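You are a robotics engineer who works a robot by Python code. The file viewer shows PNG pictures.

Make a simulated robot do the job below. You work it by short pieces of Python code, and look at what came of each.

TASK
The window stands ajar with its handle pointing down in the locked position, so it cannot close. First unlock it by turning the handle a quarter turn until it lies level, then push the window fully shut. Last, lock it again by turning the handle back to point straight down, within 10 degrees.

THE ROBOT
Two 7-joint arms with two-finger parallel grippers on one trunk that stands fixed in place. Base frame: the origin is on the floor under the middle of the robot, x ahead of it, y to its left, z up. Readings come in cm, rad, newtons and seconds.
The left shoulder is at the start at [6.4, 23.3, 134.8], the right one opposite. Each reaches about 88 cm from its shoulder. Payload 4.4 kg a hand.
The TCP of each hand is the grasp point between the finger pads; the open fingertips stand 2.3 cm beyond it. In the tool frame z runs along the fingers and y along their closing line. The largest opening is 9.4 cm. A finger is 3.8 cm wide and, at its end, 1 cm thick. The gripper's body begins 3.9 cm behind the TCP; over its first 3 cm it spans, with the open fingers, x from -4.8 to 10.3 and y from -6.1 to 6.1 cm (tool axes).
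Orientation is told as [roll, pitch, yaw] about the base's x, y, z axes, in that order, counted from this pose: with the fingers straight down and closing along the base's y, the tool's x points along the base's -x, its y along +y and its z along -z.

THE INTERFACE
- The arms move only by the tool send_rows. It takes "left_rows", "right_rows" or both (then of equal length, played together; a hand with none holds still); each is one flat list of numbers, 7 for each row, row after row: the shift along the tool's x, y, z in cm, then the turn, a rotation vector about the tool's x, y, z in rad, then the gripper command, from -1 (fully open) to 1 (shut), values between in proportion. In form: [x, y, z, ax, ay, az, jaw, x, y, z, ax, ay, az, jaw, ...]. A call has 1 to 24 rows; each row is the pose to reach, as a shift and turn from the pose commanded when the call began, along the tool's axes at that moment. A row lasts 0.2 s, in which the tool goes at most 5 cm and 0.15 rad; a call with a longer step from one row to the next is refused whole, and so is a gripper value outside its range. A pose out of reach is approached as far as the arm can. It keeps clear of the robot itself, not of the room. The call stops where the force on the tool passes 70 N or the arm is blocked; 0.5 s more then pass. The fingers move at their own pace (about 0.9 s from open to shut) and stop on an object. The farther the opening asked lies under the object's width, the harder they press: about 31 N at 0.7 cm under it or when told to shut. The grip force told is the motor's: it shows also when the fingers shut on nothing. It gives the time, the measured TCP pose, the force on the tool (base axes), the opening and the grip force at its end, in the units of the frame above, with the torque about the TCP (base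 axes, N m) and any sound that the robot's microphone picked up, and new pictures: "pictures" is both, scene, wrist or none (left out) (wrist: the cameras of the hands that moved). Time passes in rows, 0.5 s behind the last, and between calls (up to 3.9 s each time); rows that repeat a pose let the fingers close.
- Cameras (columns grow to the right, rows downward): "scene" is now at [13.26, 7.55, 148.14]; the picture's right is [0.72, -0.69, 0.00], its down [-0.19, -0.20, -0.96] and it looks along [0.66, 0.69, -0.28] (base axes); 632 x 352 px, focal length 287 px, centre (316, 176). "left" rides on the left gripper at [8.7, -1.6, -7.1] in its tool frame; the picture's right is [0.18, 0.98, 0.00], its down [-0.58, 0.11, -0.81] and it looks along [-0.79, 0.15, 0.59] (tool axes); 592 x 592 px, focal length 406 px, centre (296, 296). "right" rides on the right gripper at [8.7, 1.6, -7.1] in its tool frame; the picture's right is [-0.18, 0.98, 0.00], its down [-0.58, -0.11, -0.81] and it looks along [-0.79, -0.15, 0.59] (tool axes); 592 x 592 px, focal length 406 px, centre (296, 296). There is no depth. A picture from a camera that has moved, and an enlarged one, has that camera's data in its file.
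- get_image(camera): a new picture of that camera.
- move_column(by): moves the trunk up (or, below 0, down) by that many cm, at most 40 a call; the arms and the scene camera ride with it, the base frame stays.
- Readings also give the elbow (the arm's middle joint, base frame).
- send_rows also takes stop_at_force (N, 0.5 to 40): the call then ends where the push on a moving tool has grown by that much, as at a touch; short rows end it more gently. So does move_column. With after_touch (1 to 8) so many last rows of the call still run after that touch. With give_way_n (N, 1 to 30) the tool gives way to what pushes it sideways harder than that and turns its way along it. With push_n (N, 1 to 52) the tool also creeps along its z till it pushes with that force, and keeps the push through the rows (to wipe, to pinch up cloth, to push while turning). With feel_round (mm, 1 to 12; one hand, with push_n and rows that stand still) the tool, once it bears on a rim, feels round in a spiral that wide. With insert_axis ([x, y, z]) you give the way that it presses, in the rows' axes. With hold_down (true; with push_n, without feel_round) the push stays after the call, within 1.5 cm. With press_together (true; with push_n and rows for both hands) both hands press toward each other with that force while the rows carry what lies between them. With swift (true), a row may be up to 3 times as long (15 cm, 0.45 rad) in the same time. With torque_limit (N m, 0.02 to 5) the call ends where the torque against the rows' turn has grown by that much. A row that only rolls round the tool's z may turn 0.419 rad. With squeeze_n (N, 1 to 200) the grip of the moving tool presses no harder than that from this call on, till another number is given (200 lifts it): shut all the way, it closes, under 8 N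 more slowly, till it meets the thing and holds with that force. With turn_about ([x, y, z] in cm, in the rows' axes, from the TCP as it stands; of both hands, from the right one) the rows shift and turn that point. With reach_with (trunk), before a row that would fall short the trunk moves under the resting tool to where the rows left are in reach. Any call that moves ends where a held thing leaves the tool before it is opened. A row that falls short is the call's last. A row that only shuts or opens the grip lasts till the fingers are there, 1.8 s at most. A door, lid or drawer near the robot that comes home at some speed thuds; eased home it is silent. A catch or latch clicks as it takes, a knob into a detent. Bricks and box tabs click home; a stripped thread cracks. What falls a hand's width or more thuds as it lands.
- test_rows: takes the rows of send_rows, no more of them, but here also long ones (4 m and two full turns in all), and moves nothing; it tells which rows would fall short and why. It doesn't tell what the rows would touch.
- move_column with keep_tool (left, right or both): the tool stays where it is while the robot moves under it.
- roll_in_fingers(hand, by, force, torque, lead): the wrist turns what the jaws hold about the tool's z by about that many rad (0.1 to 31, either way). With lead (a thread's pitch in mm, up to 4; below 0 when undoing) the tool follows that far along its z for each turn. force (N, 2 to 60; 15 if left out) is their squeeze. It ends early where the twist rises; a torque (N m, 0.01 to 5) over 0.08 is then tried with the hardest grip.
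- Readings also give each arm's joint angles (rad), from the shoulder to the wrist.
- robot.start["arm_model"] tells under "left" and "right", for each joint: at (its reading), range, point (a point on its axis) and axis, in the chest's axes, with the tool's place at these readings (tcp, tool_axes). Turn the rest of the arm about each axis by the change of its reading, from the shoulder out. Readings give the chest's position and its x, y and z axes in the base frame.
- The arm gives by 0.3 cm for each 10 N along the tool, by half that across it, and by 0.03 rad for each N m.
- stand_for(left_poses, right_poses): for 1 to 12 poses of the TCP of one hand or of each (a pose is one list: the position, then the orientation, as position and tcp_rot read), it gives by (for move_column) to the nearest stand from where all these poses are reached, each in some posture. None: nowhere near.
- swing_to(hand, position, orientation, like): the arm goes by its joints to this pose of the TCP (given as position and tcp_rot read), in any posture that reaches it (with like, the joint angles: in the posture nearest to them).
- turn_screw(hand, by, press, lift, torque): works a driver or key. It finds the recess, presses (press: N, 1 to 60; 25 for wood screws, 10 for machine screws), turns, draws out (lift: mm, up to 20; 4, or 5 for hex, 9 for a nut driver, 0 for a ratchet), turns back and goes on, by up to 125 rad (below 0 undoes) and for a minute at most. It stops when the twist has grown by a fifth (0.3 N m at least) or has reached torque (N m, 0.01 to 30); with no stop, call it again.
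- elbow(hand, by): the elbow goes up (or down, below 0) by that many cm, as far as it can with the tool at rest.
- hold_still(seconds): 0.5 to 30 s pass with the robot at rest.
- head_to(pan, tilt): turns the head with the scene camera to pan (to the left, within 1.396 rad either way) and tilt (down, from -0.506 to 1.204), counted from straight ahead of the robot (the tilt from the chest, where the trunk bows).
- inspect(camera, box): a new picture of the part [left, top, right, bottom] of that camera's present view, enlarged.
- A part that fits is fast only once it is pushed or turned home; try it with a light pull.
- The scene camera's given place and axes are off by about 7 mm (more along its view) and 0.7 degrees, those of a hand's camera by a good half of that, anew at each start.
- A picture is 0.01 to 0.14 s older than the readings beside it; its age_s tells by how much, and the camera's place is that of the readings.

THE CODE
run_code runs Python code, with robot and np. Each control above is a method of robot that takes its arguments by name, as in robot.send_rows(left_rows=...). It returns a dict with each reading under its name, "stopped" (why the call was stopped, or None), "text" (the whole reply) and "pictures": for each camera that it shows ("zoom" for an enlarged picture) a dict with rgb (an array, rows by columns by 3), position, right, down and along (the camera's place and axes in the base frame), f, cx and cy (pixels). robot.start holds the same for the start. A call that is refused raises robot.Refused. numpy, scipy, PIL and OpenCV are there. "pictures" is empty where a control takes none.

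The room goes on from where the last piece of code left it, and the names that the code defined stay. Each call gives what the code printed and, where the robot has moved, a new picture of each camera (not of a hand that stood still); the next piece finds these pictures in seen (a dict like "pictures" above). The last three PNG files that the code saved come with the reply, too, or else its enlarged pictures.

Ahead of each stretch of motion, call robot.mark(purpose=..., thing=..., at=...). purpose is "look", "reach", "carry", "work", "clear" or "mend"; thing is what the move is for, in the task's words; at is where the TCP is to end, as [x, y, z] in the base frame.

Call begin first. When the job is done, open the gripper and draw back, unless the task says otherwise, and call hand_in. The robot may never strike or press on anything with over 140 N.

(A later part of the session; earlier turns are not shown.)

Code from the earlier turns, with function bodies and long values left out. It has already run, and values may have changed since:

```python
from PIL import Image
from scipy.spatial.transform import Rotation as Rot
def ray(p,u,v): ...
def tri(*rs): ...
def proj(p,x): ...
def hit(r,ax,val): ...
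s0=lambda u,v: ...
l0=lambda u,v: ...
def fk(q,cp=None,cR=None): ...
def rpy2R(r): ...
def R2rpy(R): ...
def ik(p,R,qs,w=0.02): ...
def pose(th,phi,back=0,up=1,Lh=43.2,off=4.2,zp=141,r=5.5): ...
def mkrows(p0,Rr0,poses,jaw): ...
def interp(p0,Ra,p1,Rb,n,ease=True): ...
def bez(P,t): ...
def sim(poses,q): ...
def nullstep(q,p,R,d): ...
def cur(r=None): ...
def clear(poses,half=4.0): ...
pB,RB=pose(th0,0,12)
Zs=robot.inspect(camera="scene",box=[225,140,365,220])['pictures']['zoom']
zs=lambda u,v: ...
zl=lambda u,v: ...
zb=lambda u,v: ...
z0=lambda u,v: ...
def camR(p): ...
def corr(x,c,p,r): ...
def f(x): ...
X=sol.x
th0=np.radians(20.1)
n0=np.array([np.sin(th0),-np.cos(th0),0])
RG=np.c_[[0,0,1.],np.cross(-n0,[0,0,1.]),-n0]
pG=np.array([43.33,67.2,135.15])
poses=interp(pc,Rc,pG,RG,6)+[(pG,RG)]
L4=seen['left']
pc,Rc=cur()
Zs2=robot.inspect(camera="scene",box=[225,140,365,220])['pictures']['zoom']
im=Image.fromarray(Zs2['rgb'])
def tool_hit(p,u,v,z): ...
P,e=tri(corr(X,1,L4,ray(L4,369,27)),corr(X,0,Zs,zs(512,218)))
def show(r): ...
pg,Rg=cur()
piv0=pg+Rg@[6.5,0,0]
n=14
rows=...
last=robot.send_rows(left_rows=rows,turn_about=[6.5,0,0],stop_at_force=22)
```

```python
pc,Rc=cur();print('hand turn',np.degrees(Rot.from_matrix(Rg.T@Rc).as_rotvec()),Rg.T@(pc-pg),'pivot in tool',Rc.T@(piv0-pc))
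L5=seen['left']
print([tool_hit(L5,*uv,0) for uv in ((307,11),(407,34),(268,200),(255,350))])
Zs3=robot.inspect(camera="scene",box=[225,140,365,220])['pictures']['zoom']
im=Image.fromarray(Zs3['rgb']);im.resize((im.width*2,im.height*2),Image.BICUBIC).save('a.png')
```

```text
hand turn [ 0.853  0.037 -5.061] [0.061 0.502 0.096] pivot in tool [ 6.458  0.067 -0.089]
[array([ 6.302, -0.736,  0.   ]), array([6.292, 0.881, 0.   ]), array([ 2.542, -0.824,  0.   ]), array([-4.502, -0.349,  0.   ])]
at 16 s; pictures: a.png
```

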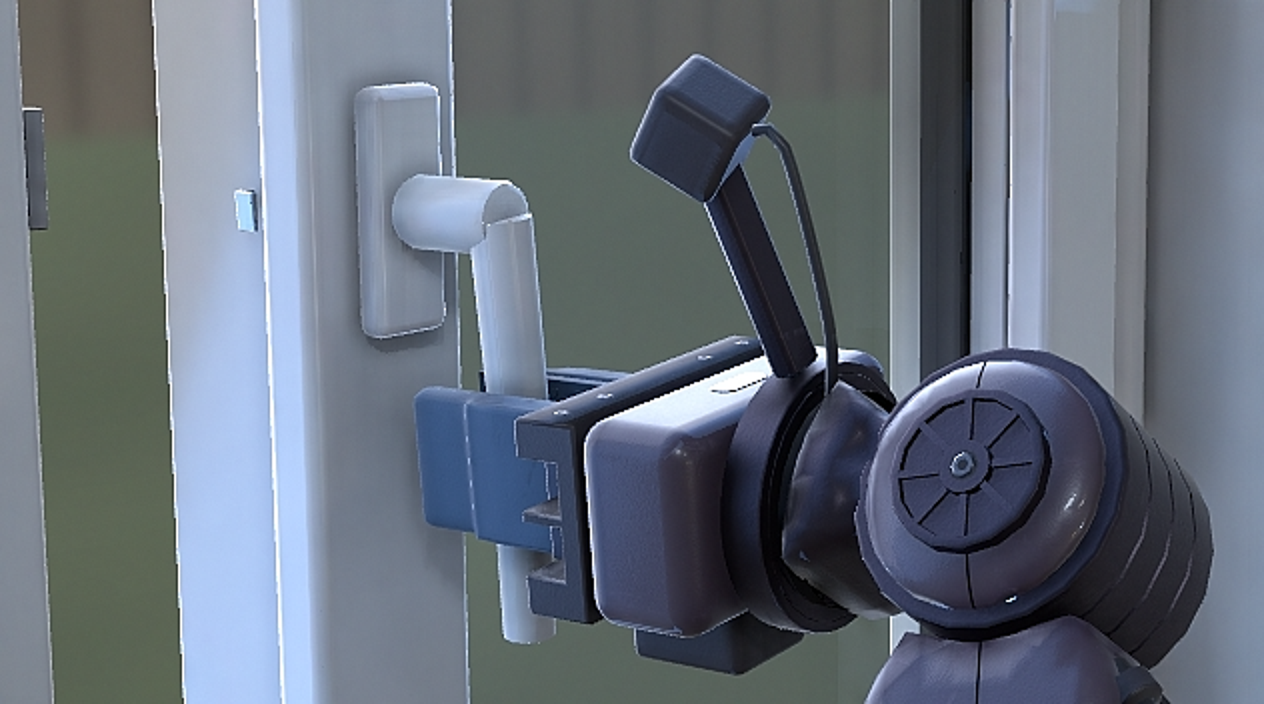

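```python
rem=np.radians(90-5.06)
n=13;rows=[]
for i in range(1,n+1): rows+=[0,0,0,0,0,-rem*i/n,1]
robot.mark(purpose="work", thing="window handle", at=(piv0+Rg@[0,6.5,0]).tolist())
last=robot.send_rows(left_rows=rows,turn_about=[6.5,0,0],stop_at_force=40);show(last)
pc,Rc=cur();print('hand turn',np.degrees(Rot.from_matrix(Rg.T@Rc).as_rotvec()),Rg.T@(pc-piv0),'pivot in tool',Rc.T@(piv0-pc))
Zs3=robot.inspect(camera="scene",box=[225,130,365,210])['pictures']['zoom']
im=Image.fromarray(Zs3['rgb']);im.resize((im.width*2,im.height*2),Image.BICUBIC).save('a.png')
```

```text
t 20.2 pos [49.39, 69.63, 140.75] F [-10.2, -5.8, -23.4] T [-0.64, 1.16, -0.21] gap 2.08 grip 30.8 q [0.946, 0.485, 0.705, 1.482, 1.607, 1.319, 2.131] stopped None
    left joints allow a turn about the tool's z of: [5.236, -0.698]
hand turn [  0.949  -0.183 -87.569] [-0.85   6.257  0.282] pivot in tool [ 6.29   0.58  -0.237]
at 20 s; pictures: scene, left, a.png
```

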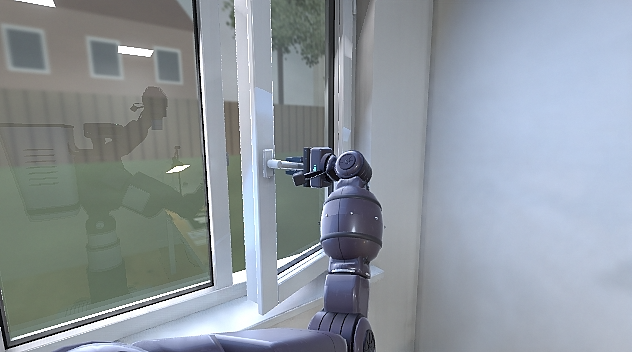

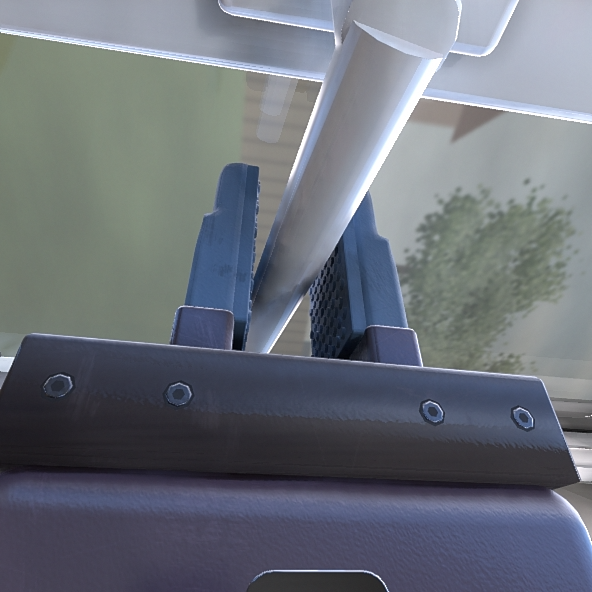

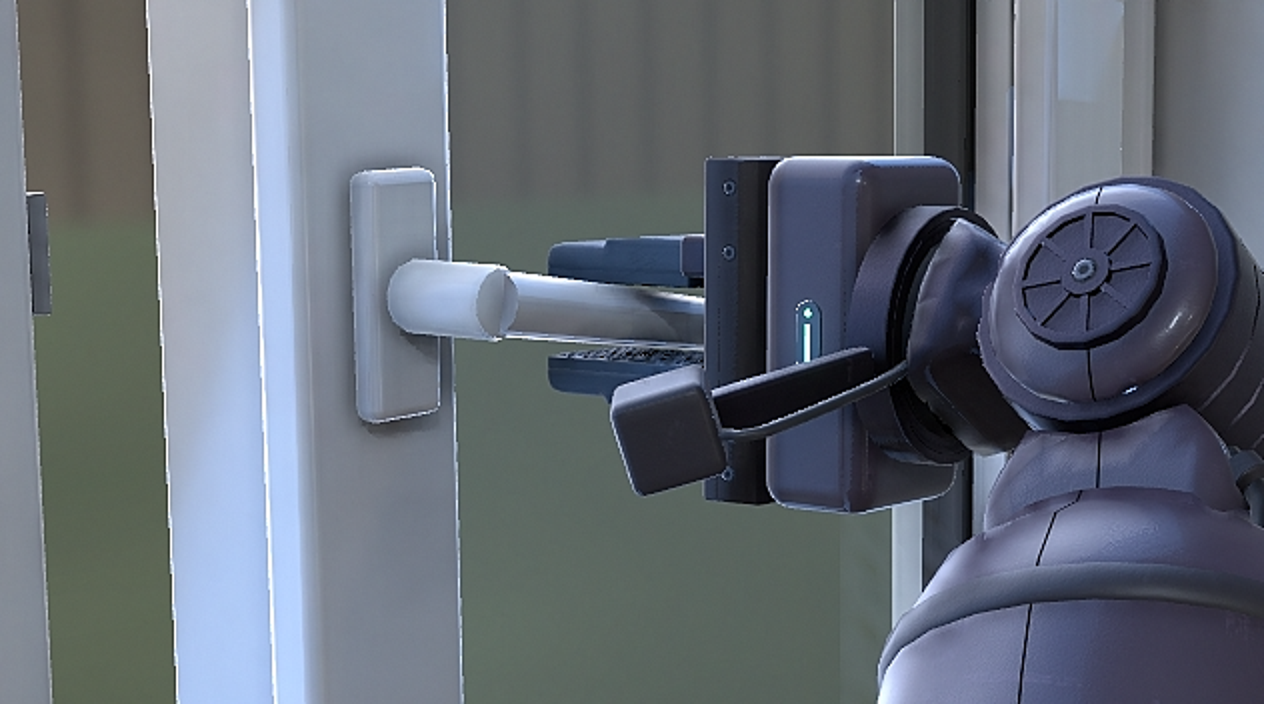

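```python
L6=seen['left']
def lever_angle(L,left,right,stile):
    a=[tool_hit(L,*uv,0) for uv in left];b=[tool_hit(L,*uv,0) for uv in right];s=[tool_hit(L,*uv,4.2) for uv in stile]
    u=lambda p:(p[1]-p[0])/np.linalg.norm(p[1]-p[0])
    d=u(a)+u(b);d/=np.linalg.norm(d)
    print(a,b)
    print('lever in tool',np.degrees(np.arctan2(d[1],-d[0])),'to stile',np.degrees(np.arccos(d@u(s))),'from down',np.degrees(np.arccos(-(Rc@d)[2])))
lever_angle(L6,[(331,62),(252,288)],[(443,62),(268,353)],[(590,123),(2,33)])
```

```text
[array([ 5.619, -0.303,  0.   ]), array([-0.835, -0.957,  0.   ])] [array([5.969, 1.526, 0.   ]), array([-4.685,  0.028,  0.   ])]
lever in tool -6.898134776758015 to stile 80.7801422748964 from down 80.58161375170863
at 20 s; pictures: none, as the robot has not moved
```

```python
ex=np.radians(9.5)
robot.mark(purpose="work", thing="window handle", at=(piv0+Rg@[0.2,6.4,0]).tolist())
last=robot.send_rows(left_rows=[0,0,0,0,0,-ex/2,1, 0,0,0,0,0,-ex,1],turn_about=[6.5,0,0],stop_at_force=16);show(last)
pc,Rc=cur();print('hand turn',np.degrees(Rot.from_matrix(Rg.T@Rc).as_rotvec()),Rg.T@(pc-piv0),'pivot in tool',Rc.T@(piv0-pc))
Zs3=robot.inspect(camera="scene",box=[225,130,365,210])['pictures']['zoom']
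im=Image.fromarray(Zs3['rgb']);im.resize((im.width*2,im.height*2),Image.BICUBIC).save('a.png')
```

```text
t 21.1 pos [49.53, 69.84, 141.58] F [-5.8, -3.7, -24.1] T [-0.53, 1.17, -0.01] gap 2.11 grip 31.0 q [0.967, 0.49, 0.707, 1.477, 1.604, 1.316, 2.276] stopped None
    left joints allow a turn about the tool's z of: [5.585, -0.524]
hand turn [  1.136  -0.315 -96.623] [-0.019  6.459  0.431] pivot in tool [ 6.417  0.758 -0.379]
at 21 s; pictures: scene, left, a.png
```

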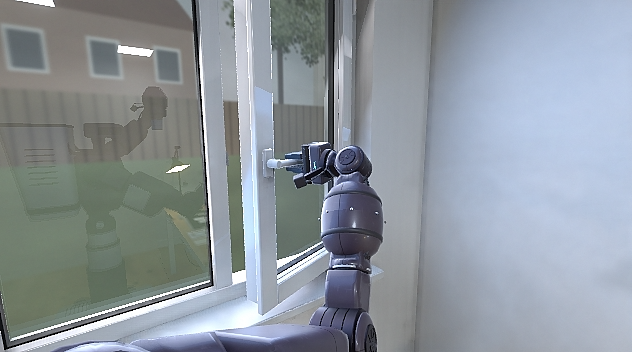

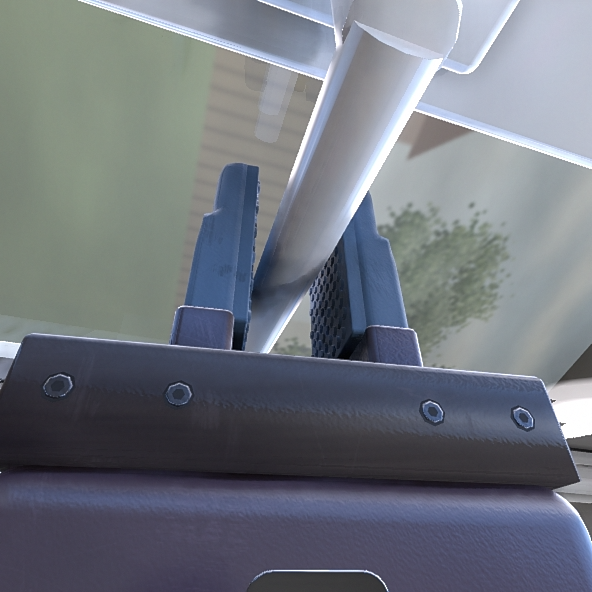

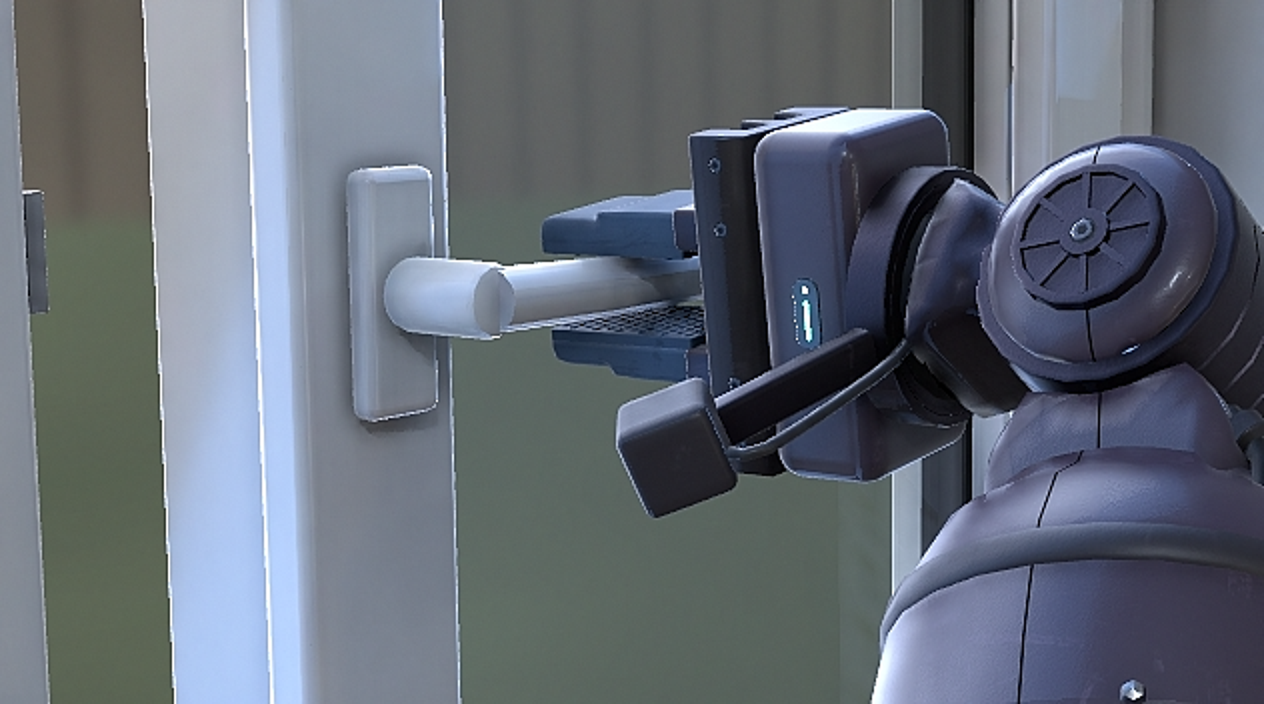

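```python
lever_angle(seen['left'],[(332,62),(252,288)],[(444,62),(268,353)],[(590,168),(80,0)])
def hp(dth,phi,piv=None,R=None):
    piv=piv0 if piv is None else piv; R=Rg if R is None else R
    Rr=R@Rot.from_rotvec([0,0,-phi]).as_matrix();p=piv-Rr@[6.5,0,0]
    T=Rot.from_rotvec([0,0,-dth]).as_matrix()
    return Hh+T@(p-Hh),T@Rr
Hh=np.array([82.0,84.8,0])
c0=hp(0,np.radians(99.5))
n=14
poses=[hp(np.radians(21.5)*i/n,np.radians(99.5-9*min(1,i/3))) for i in range(1,n+1)]
rows=mkrows(*c0,poses,1)
print(robot.test_rows(left_rows=rows)['text'])
robot.mark(purpose="work", thing="window", at=hp(np.radians(20.1),np.pi/2)[0].tolist())
last=robot.send_rows(left_rows=rows,stop_at_force=30);show(last)
pc,Rc=cur();print(Rc)
ang=lambda p:np.degrees(np.arctan2(Hh[1]-p[1],Hh[0]-p[0]))
print('swung',ang(hp(0,np.pi/2)[0])-ang(pc))
```

```text
[array([5.683, 0.03 , 0.   ]), array([-0.817, -0.646,  0.   ])] [array([6.034, 1.873, 0.   ]), array([-4.697,  0.345,  0.   ])]
lever in tool -7.0214624687238905 to stile 89.84226152699226 from down 89.51148561922363
every row is in reach
t 26.9 pos [45.99, 82.0, 141.89] F [0.6, -9.7, -0.6] T [0.02, 0.62, 0.41] gap 1.67 grip 31.4 q [0.885, 0.651, 0.911, 1.464, 2.152, 0.962, 1.892] stopped None
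    left joints allow a turn about the tool's z of: [5.585, -2.793]
[[-1.    -0.     0.006]
 [ 0.006 -0.005  1.   ]
 [-0.     1.     0.005]]
swung 20.98408943238657
at 27 s; pictures: scene, right, left
```

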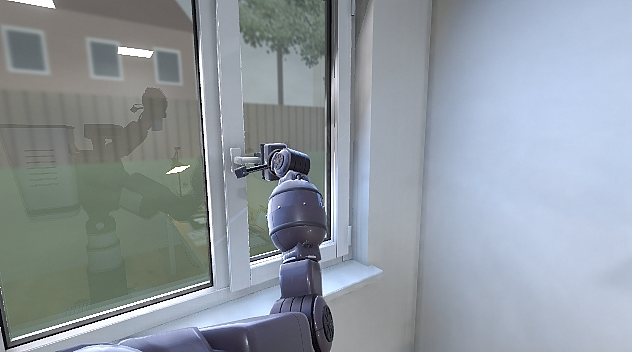

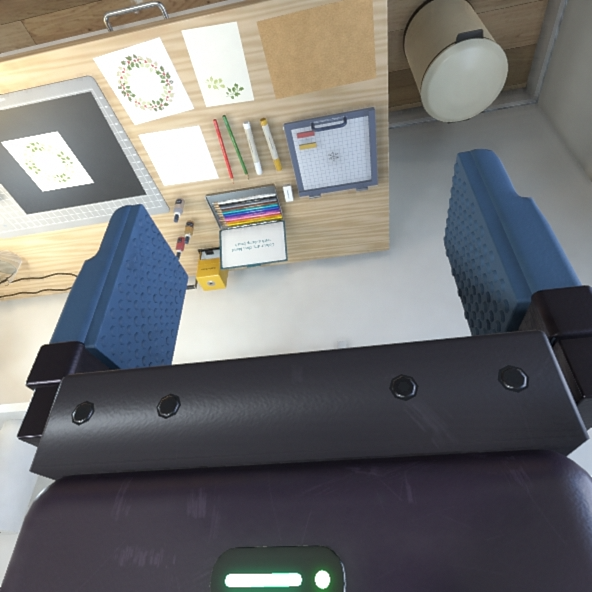

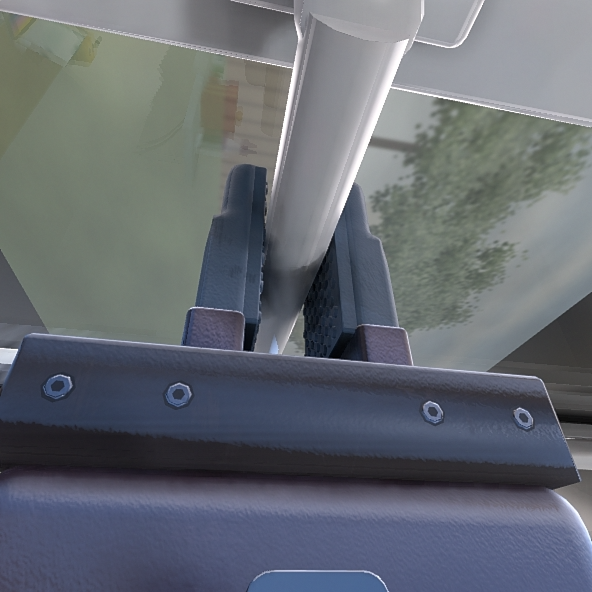

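```python
L7=seen['left']
Za=robot.inspect(camera="scene",box=[190,130,300,192])['pictures']['zoom']
Zc=robot.inspect(camera="scene",box=[180,255,290,317])['pictures']['zoom']
Zd=robot.inspect(camera="scene",box=[200,220,390,326])['pictures']['zoom']
for nme,Z in (('a',Za),('b',Zc),('c',Zd)):
    im=Image.fromarray(Z['rgb']);im.resize((im.width*2,im.height*2),Image.BICUBIC).save(nme+'.png')
print([tool_hit(L7,*uv,0) for uv in ((310,15),(412,38))])
```

```text
[array([ 6.174, -0.861,  0.   ]), array([6.169, 0.84 , 0.   ])]
at 27 s; pictures: a.png, b.png, c.png
```

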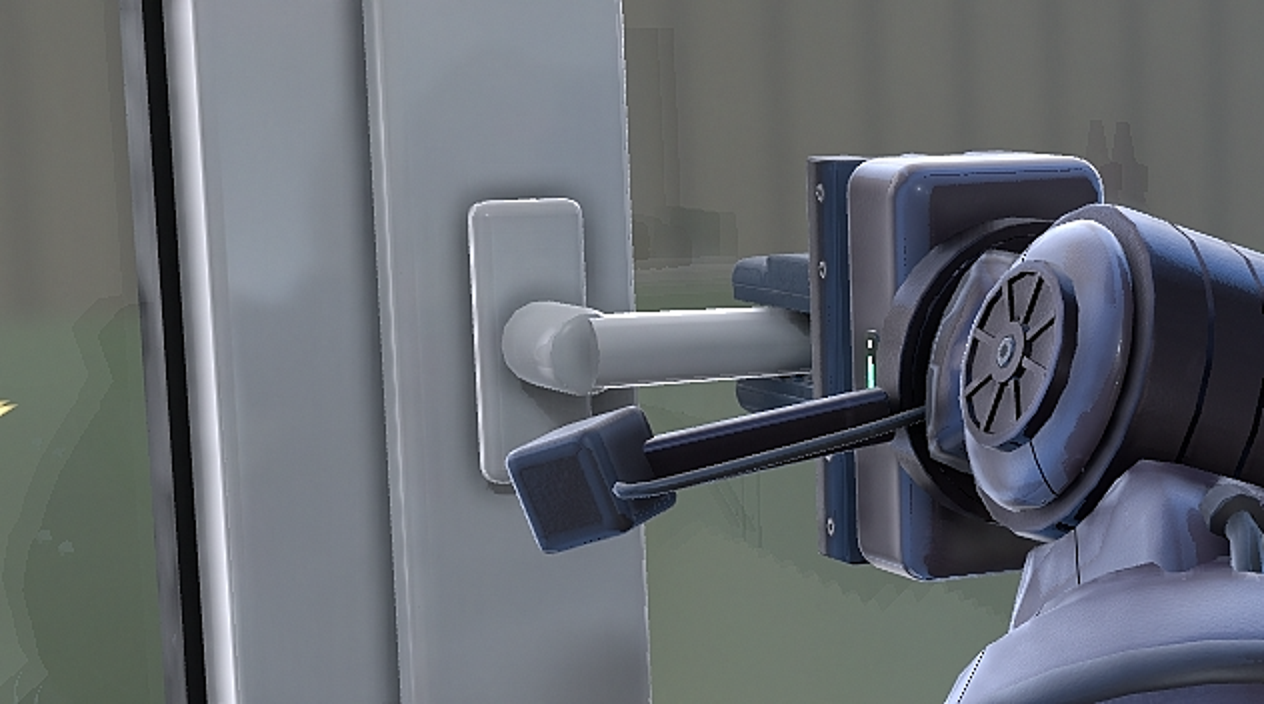

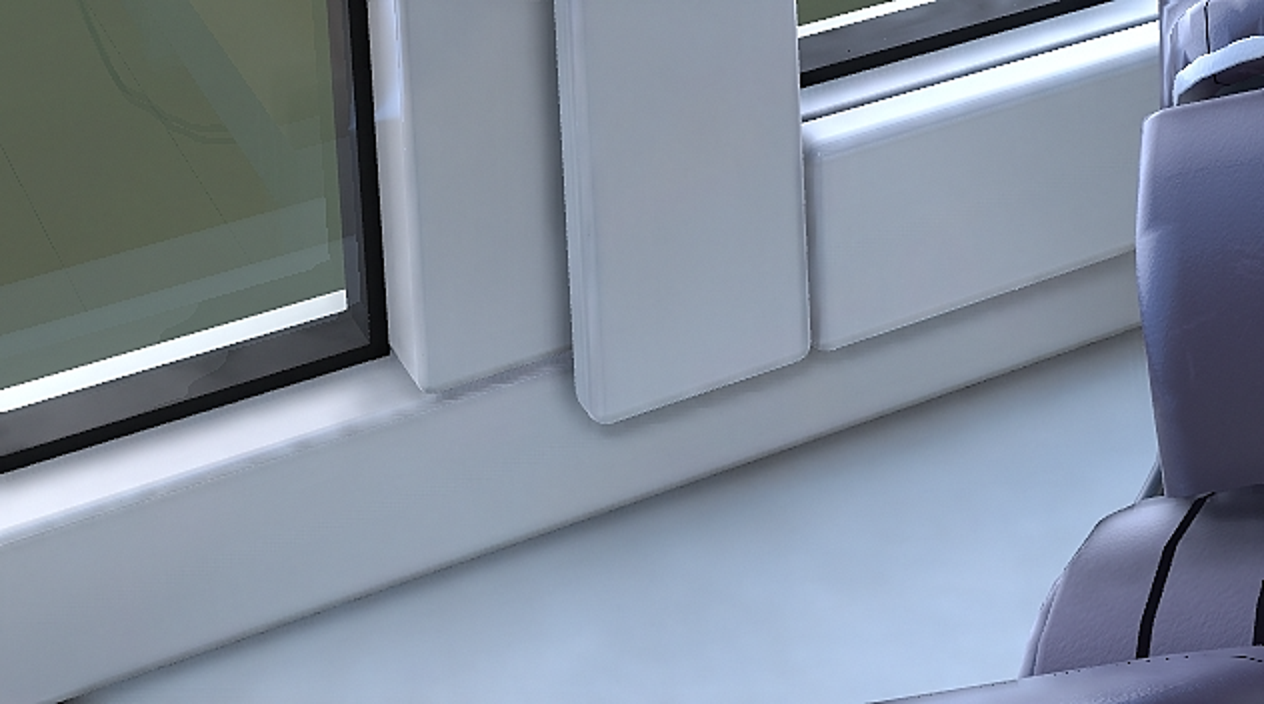

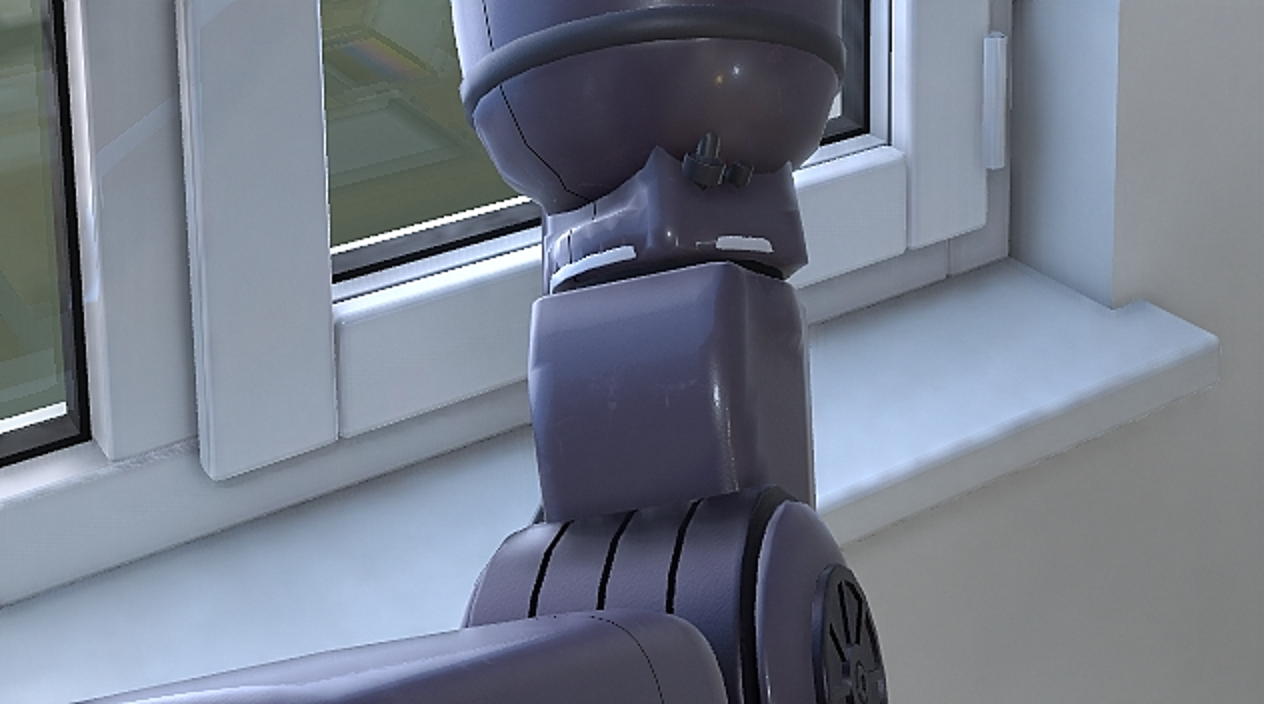

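```python
zd=lambda u,v: corr(X,0,Zd,ray(Zd,u/2,v/2))
a=hit(zd(222,480),2,102.8);b=hit(zd(980,230),2,102.8);print(a,b,np.degrees(np.arctan2(*(b-a)[[1,0]])))
a=hit(zd(0,608),2,98.6);b=hit(zd(1009,257),2,98.6);print('frame',a,b,np.degrees(np.arctan2(*(b-a)[[1,0]])))
p_before=pc.copy()
robot.mark(purpose="work", thing="window", at=(pc+[0,0.2,0]).tolist())
last=robot.send_rows(left_rows=[0,0,0.25,0,0,0,1, 0,0,0.5,0,0,0,1],stop_at_force=18);show(last)
pc,Rc=cur();print(pc-p_before)
Zc2=robot.inspect(camera="scene",box=[180,255,290,317])['pictures']['zoom']
im=Image.fromarray(Zc2['rgb']);im.resize((im.width*2,im.height*2),Image.BICUBIC).save('a.png')
```

```text
[ 36.735  85.308 102.8  ] [ 81.32   85.618 102.8  ] 0.39819655490517036
frame [27.794 88.068 98.6  ] [86.469 88.707 98.6  ] 0.6236248062600769
t 27.7 pos [45.99, 82.0, 141.9] F [-3.5, -19.8, -3.5] T [0.04, 0.58, 0.26] gap 1.67 grip 30.8 q [0.885, 0.653, 0.915, 1.461, 2.157, 0.956, 1.89] stopped None
    left joints allow a turn about the tool's z of: [5.585, -2.793]
[0.   0.   0.01]
at 28 s; pictures: scene, a.png
```

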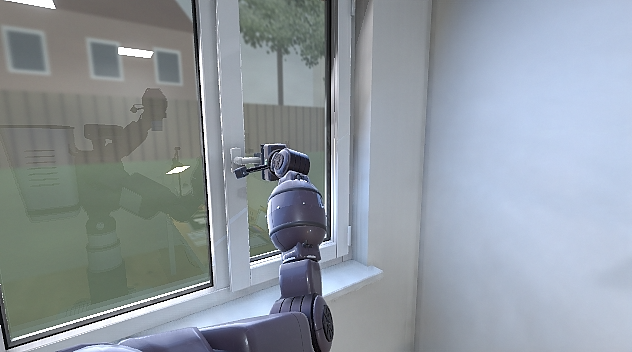

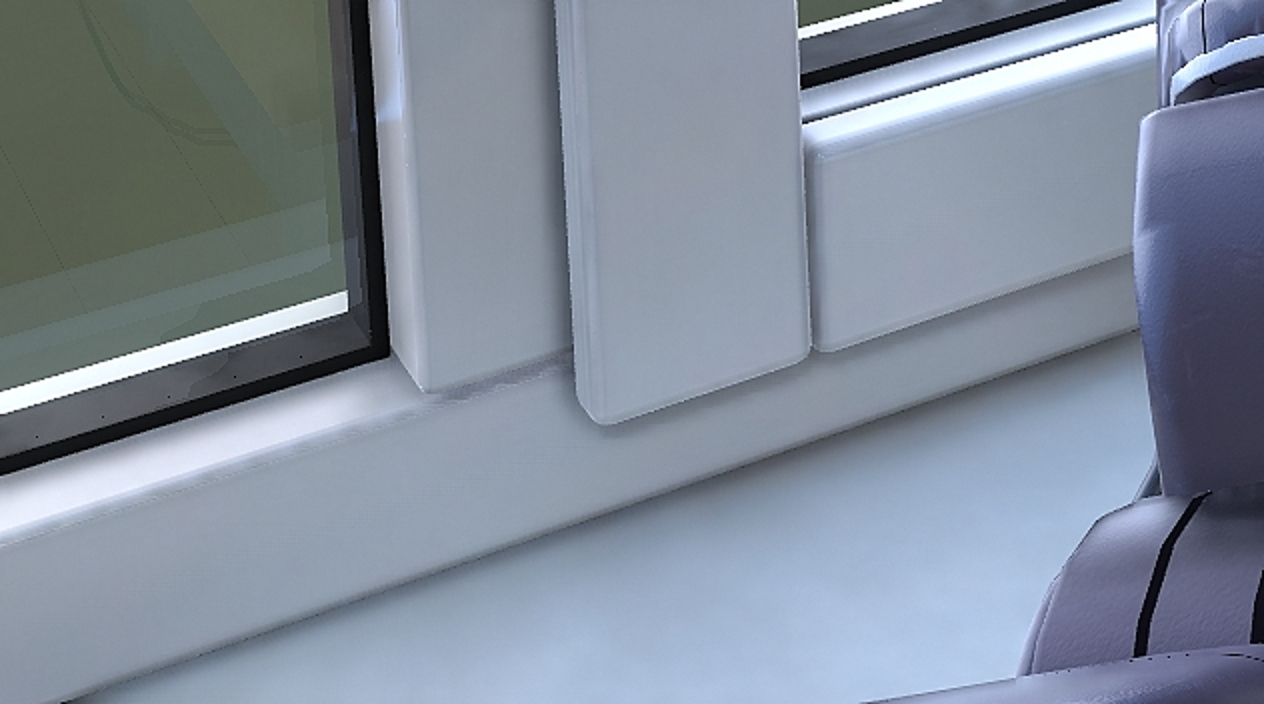

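```python
p_,R_=hp(np.radians(21.5),np.radians(90.5));c1=(p_+0.5*R_[:,2],R_);print(c1[0])
pivC=np.array([39.55,82.5,141.68])
RC=hp(np.radians(20.2),0)[1]
def lp(phi):
    Rr=RC@Rot.from_rotvec([0,0,-np.radians(phi)]).as_matrix();return pivC-Rr@[6.45,0,0],Rr
n=15
poses=[lp(90.5-99.5*i/n) for i in range(1,n+1)]
rows=mkrows(*c1,poses,1)
t=robot.test_rows(left_rows=rows)['text'];print(t);assert t.startswith('every')
for qq in sim(poses,np.array(last['left_joint angles']))[2::4]: print(qq,fk(qq)[2][3])
robot.mark(purpose="work", thing="window handle", at=lp(0)[0].tolist())
last=robot.send_rows(left_rows=rows,stop_at_force=40);show(last);print(last['left_elbow'])
pc,Rc=cur();print('hand turn',np.degrees(Rot.from_matrix(RC.T@Rc).as_rotvec()))
Za=robot.inspect(camera="scene",box=[180,135,320,215])['pictures']['zoom']
im=Image.fromarray(Za['rgb']);im.resize((im.width*2,im.height*2),Image.BICUBIC).save('a.png')
```

```text
[ 46.35   82.85  141.656]
every row is in reach
[0.793 0.677 0.87  1.474 2.207 1.004 1.619] [ 32.291  46.171 114.532]
[0.647 0.714 0.814 1.529 2.299 1.08  1.238] [ 28.265  48.193 111.905]
[0.49  0.775 0.768 1.599 2.41  1.17  0.852] [ 23.311  50.71  110.335]
[0.327 0.866 0.736 1.668 2.537 1.268 0.473] [ 17.808  53.619 110.46 ]
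t 32.9 pos [39.37, 81.91, 135.31] F [25.5, -10.3, 1.5] T [-0.2, -1.44, -0.17] gap 2.07 grip 31.4 q [0.351, 0.85, 0.737, 1.674, 2.527, 1.267, 0.504] stopped None
    left joints allow a turn about the tool's z of: [3.84, -4.363]
    heard: thud
[18.58, 53.4, 110.25]
hand turn [-0.476 -0.231  6.25 ]
at 33 s; pictures: scene, right, left, a.png
```

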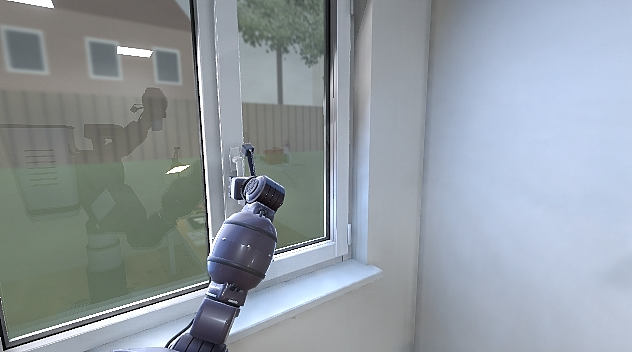

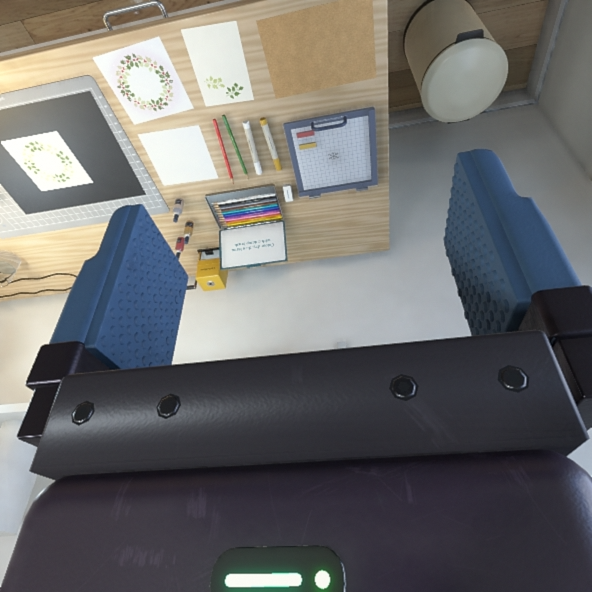

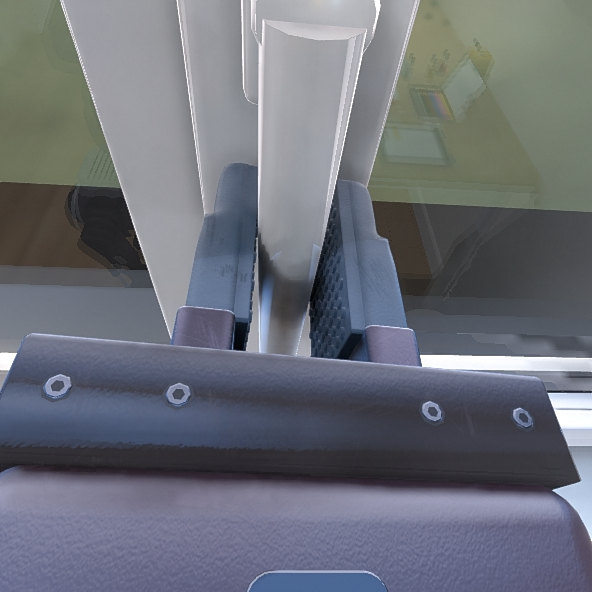

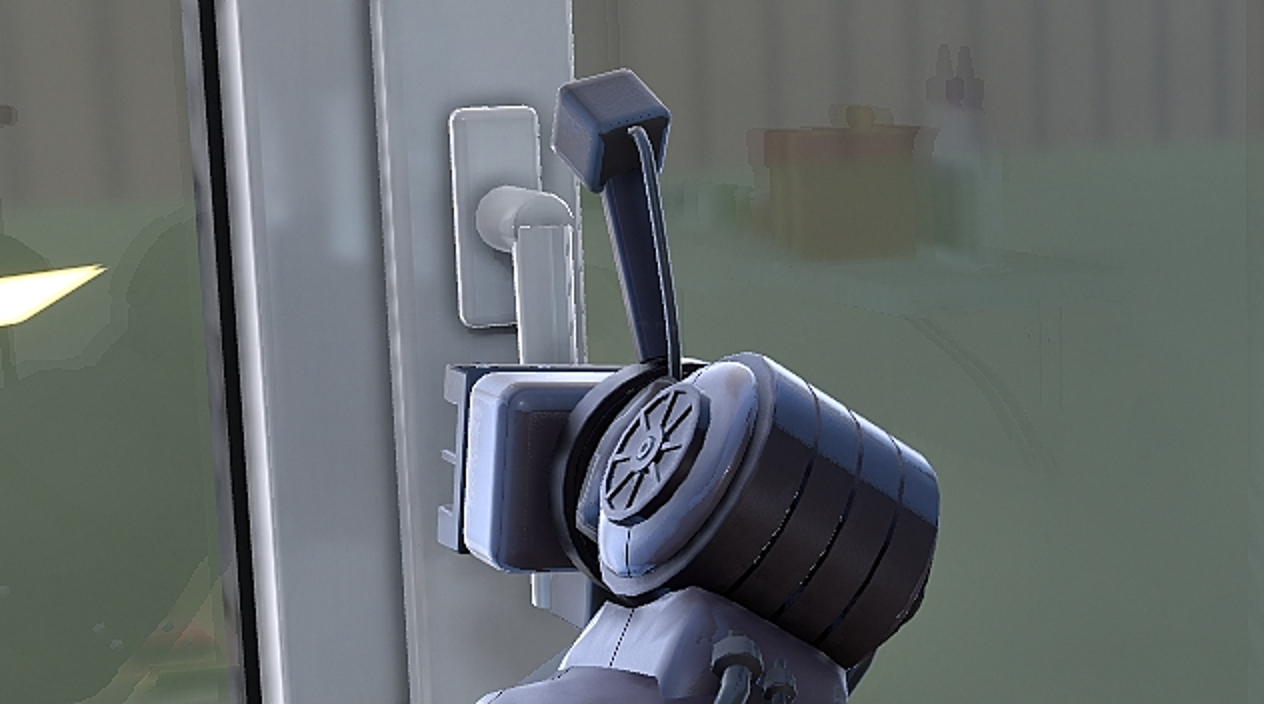

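```python
L8=seen['left']
lever_angle(L8,[(258,60),(259,350)],[(363,58),(296,353)],[(420,2),(367,188)])
c2=lp(-9);p_before=pc.copy()
poses=[lp(-4),lp(0),(lp(0)[0]+[0,-0.55,0],lp(0)[1]),(lp(0)[0]+[0,-1.15,0],lp(0)[1])]
robot.mark(purpose="work", thing="window handle", at=lp(0)[0].tolist())
last=robot.send_rows(left_rows=mkrows(*c2,poses,1));show(last)
c3=poses[-1]
pc,Rc=cur();print(pc-p_before)
```

```text
[array([ 5.539, -1.303,  0.   ]), array([-4.495, -0.105,  0.   ])] [array([5.902, 0.412, 0.   ]), array([-4.464,  1.275,  0.   ])]
lever in tool 5.784627960221925 to stile 0.11902316000285681 from down 0.6761929970201476
t 33.9 pos [39.42, 81.8, 135.27] F [6.8, 10.4, 4.1] T [0.06, 0.03, -0.04] gap 1.67 grip 30.5 q [0.38, 0.824, 0.738, 1.674, 2.478, 1.258, 0.6] stopped None
    left joints allow a turn about the tool's z of: [4.014, -4.189]
[ 0.05 -0.11 -0.04]
at 34 s; pictures: scene, right, left
```

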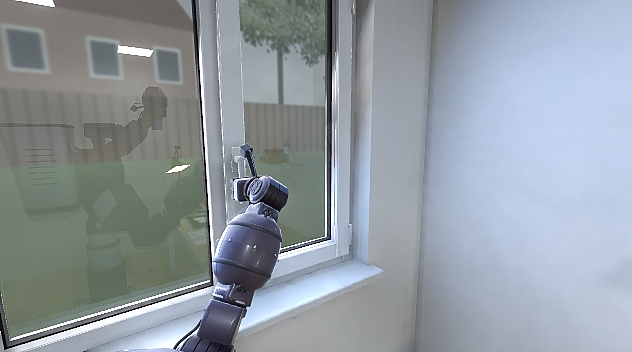

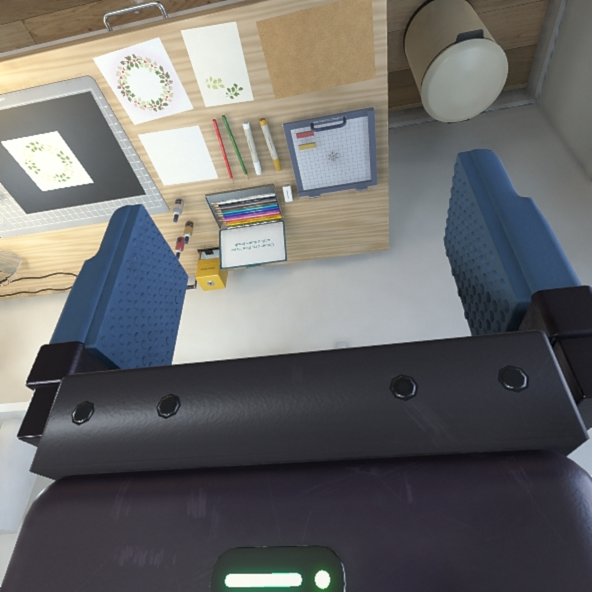

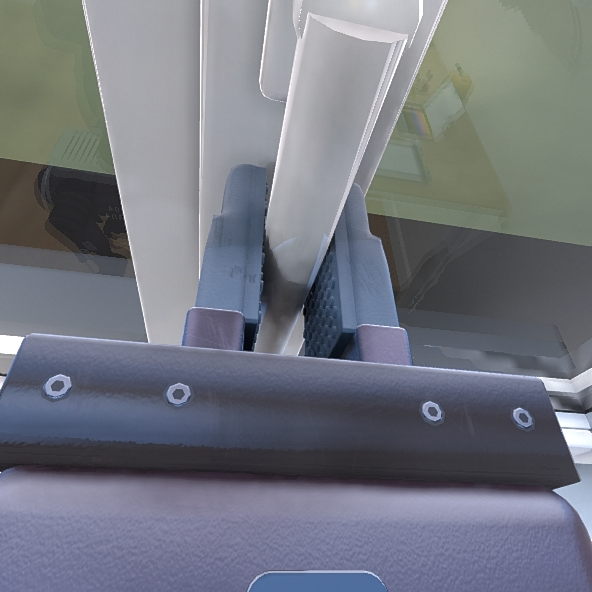

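```python
pr=np.array([39.45,81.85,135.25]);Rr=c3[1]
pE=pr+[3,-16,0]
poses=[(pr,Rr)]*3+[(bez([pr,pr+[0,-8,0],pE],t),Rr) for t in (0.08,0.22,0.42,0.65,0.86,1)]
rows=mkrows(*c3,poses,-1)
t=robot.test_rows(left_rows=rows)['text'];print(t);assert t.startswith('every')
robot.mark(purpose="clear", thing="window handle", at=pE.tolist())
last=robot.send_rows(left_rows=rows);show(last)
Za=robot.inspect(camera="scene",box=[180,135,320,215])['pictures']['zoom']
Zc3=robot.inspect(camera="scene",box=[180,255,290,317])['pictures']['zoom']
for nme,Z in (('a',Za),('b',Zc3)):
    im=Image.fromarray(Z['rgb']);im.resize((im.width*2,im.height*2),Image.BICUBIC).save(nme+'.png')
```

```text
every row is in reach
t 36.2 pos [42.17, 66.08, 135.54] F [-0.1, 0.7, -0.4] T [0.01, 0.02, 0.0] gap 9.36 grip 0.0 q [0.438, 0.663, 0.513, 2.0, 2.283, 1.562, 0.52] stopped None
    left joints allow a turn about the tool's z of: [4.014, -2.793]
at 36 s; pictures: scene, left, a.png, b.png
```

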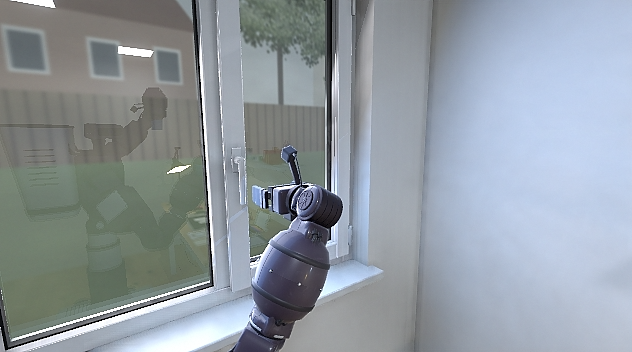

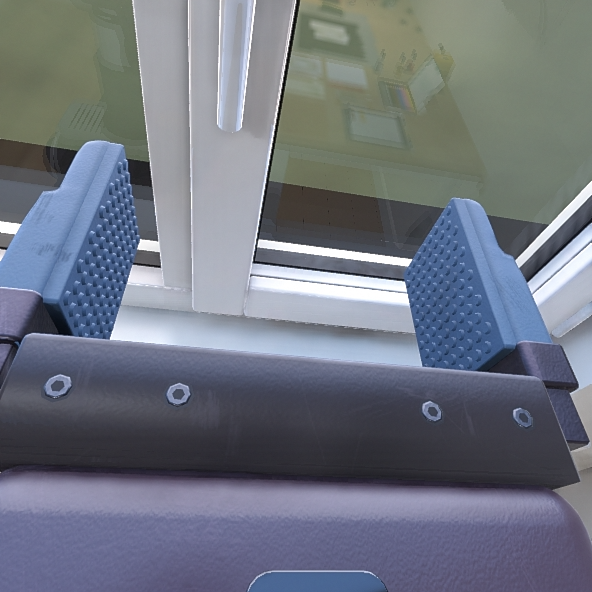

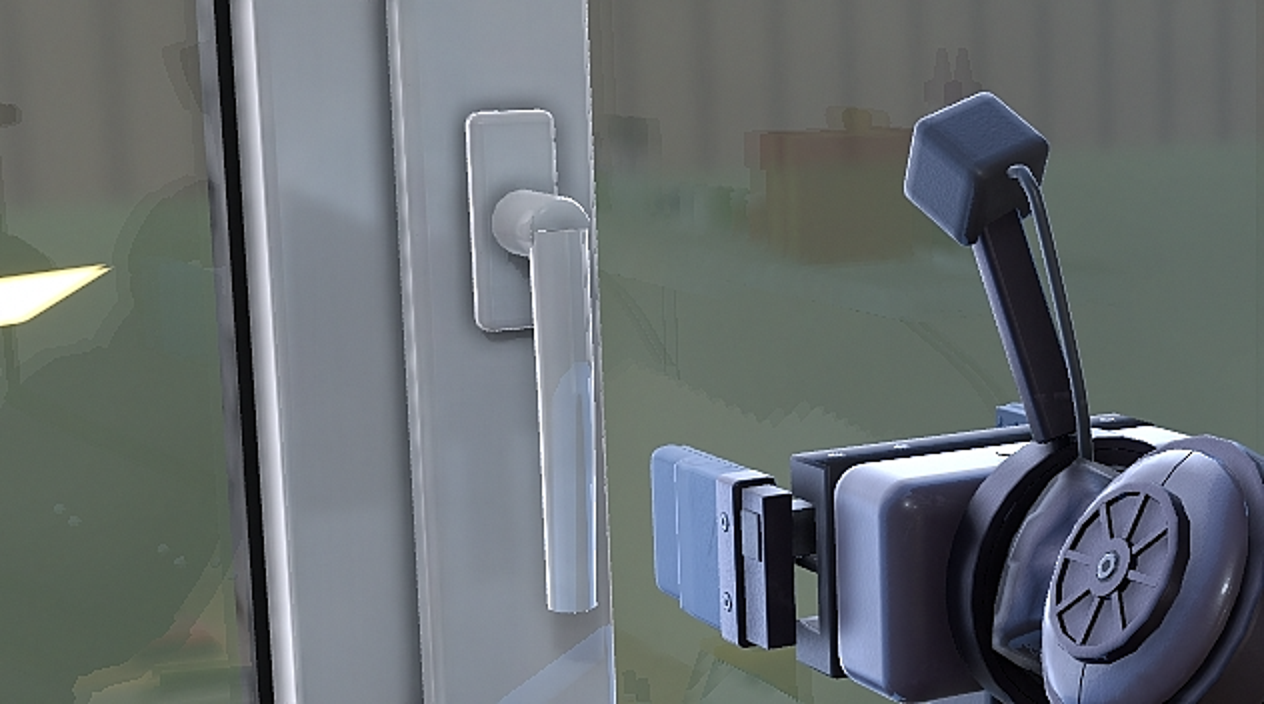

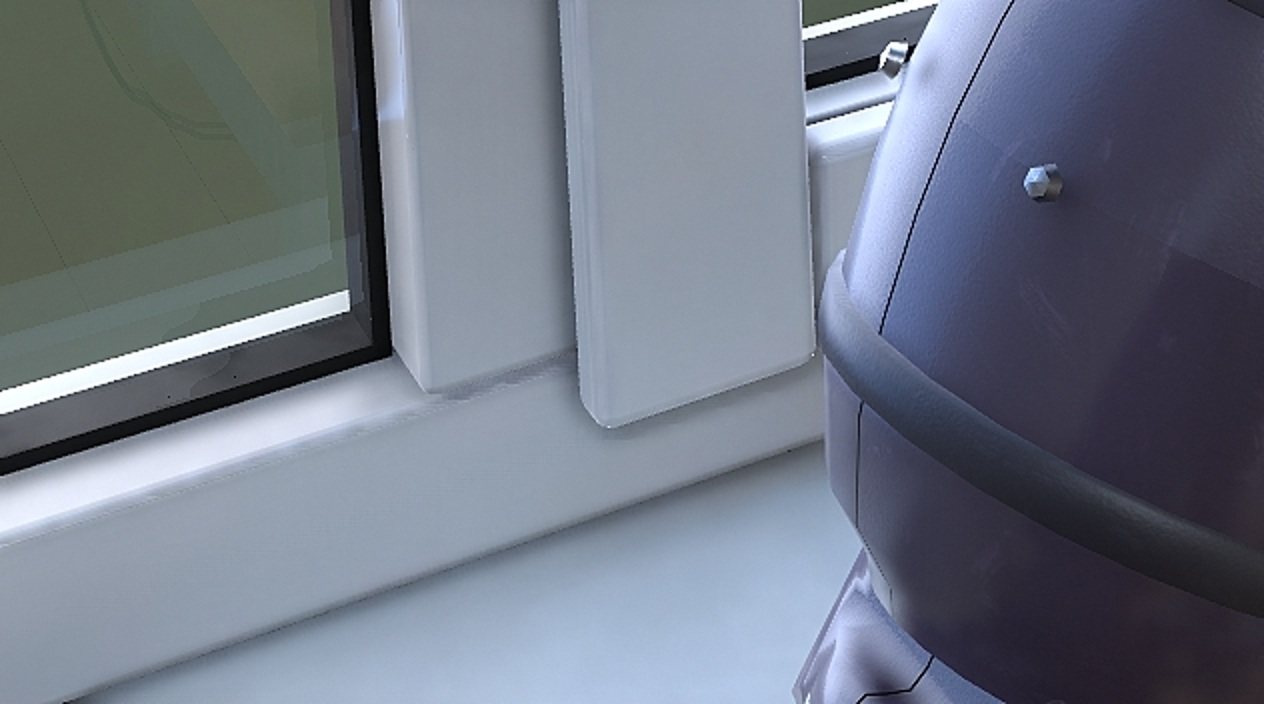

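Request:
hand_in()

```text
Handed in.
```

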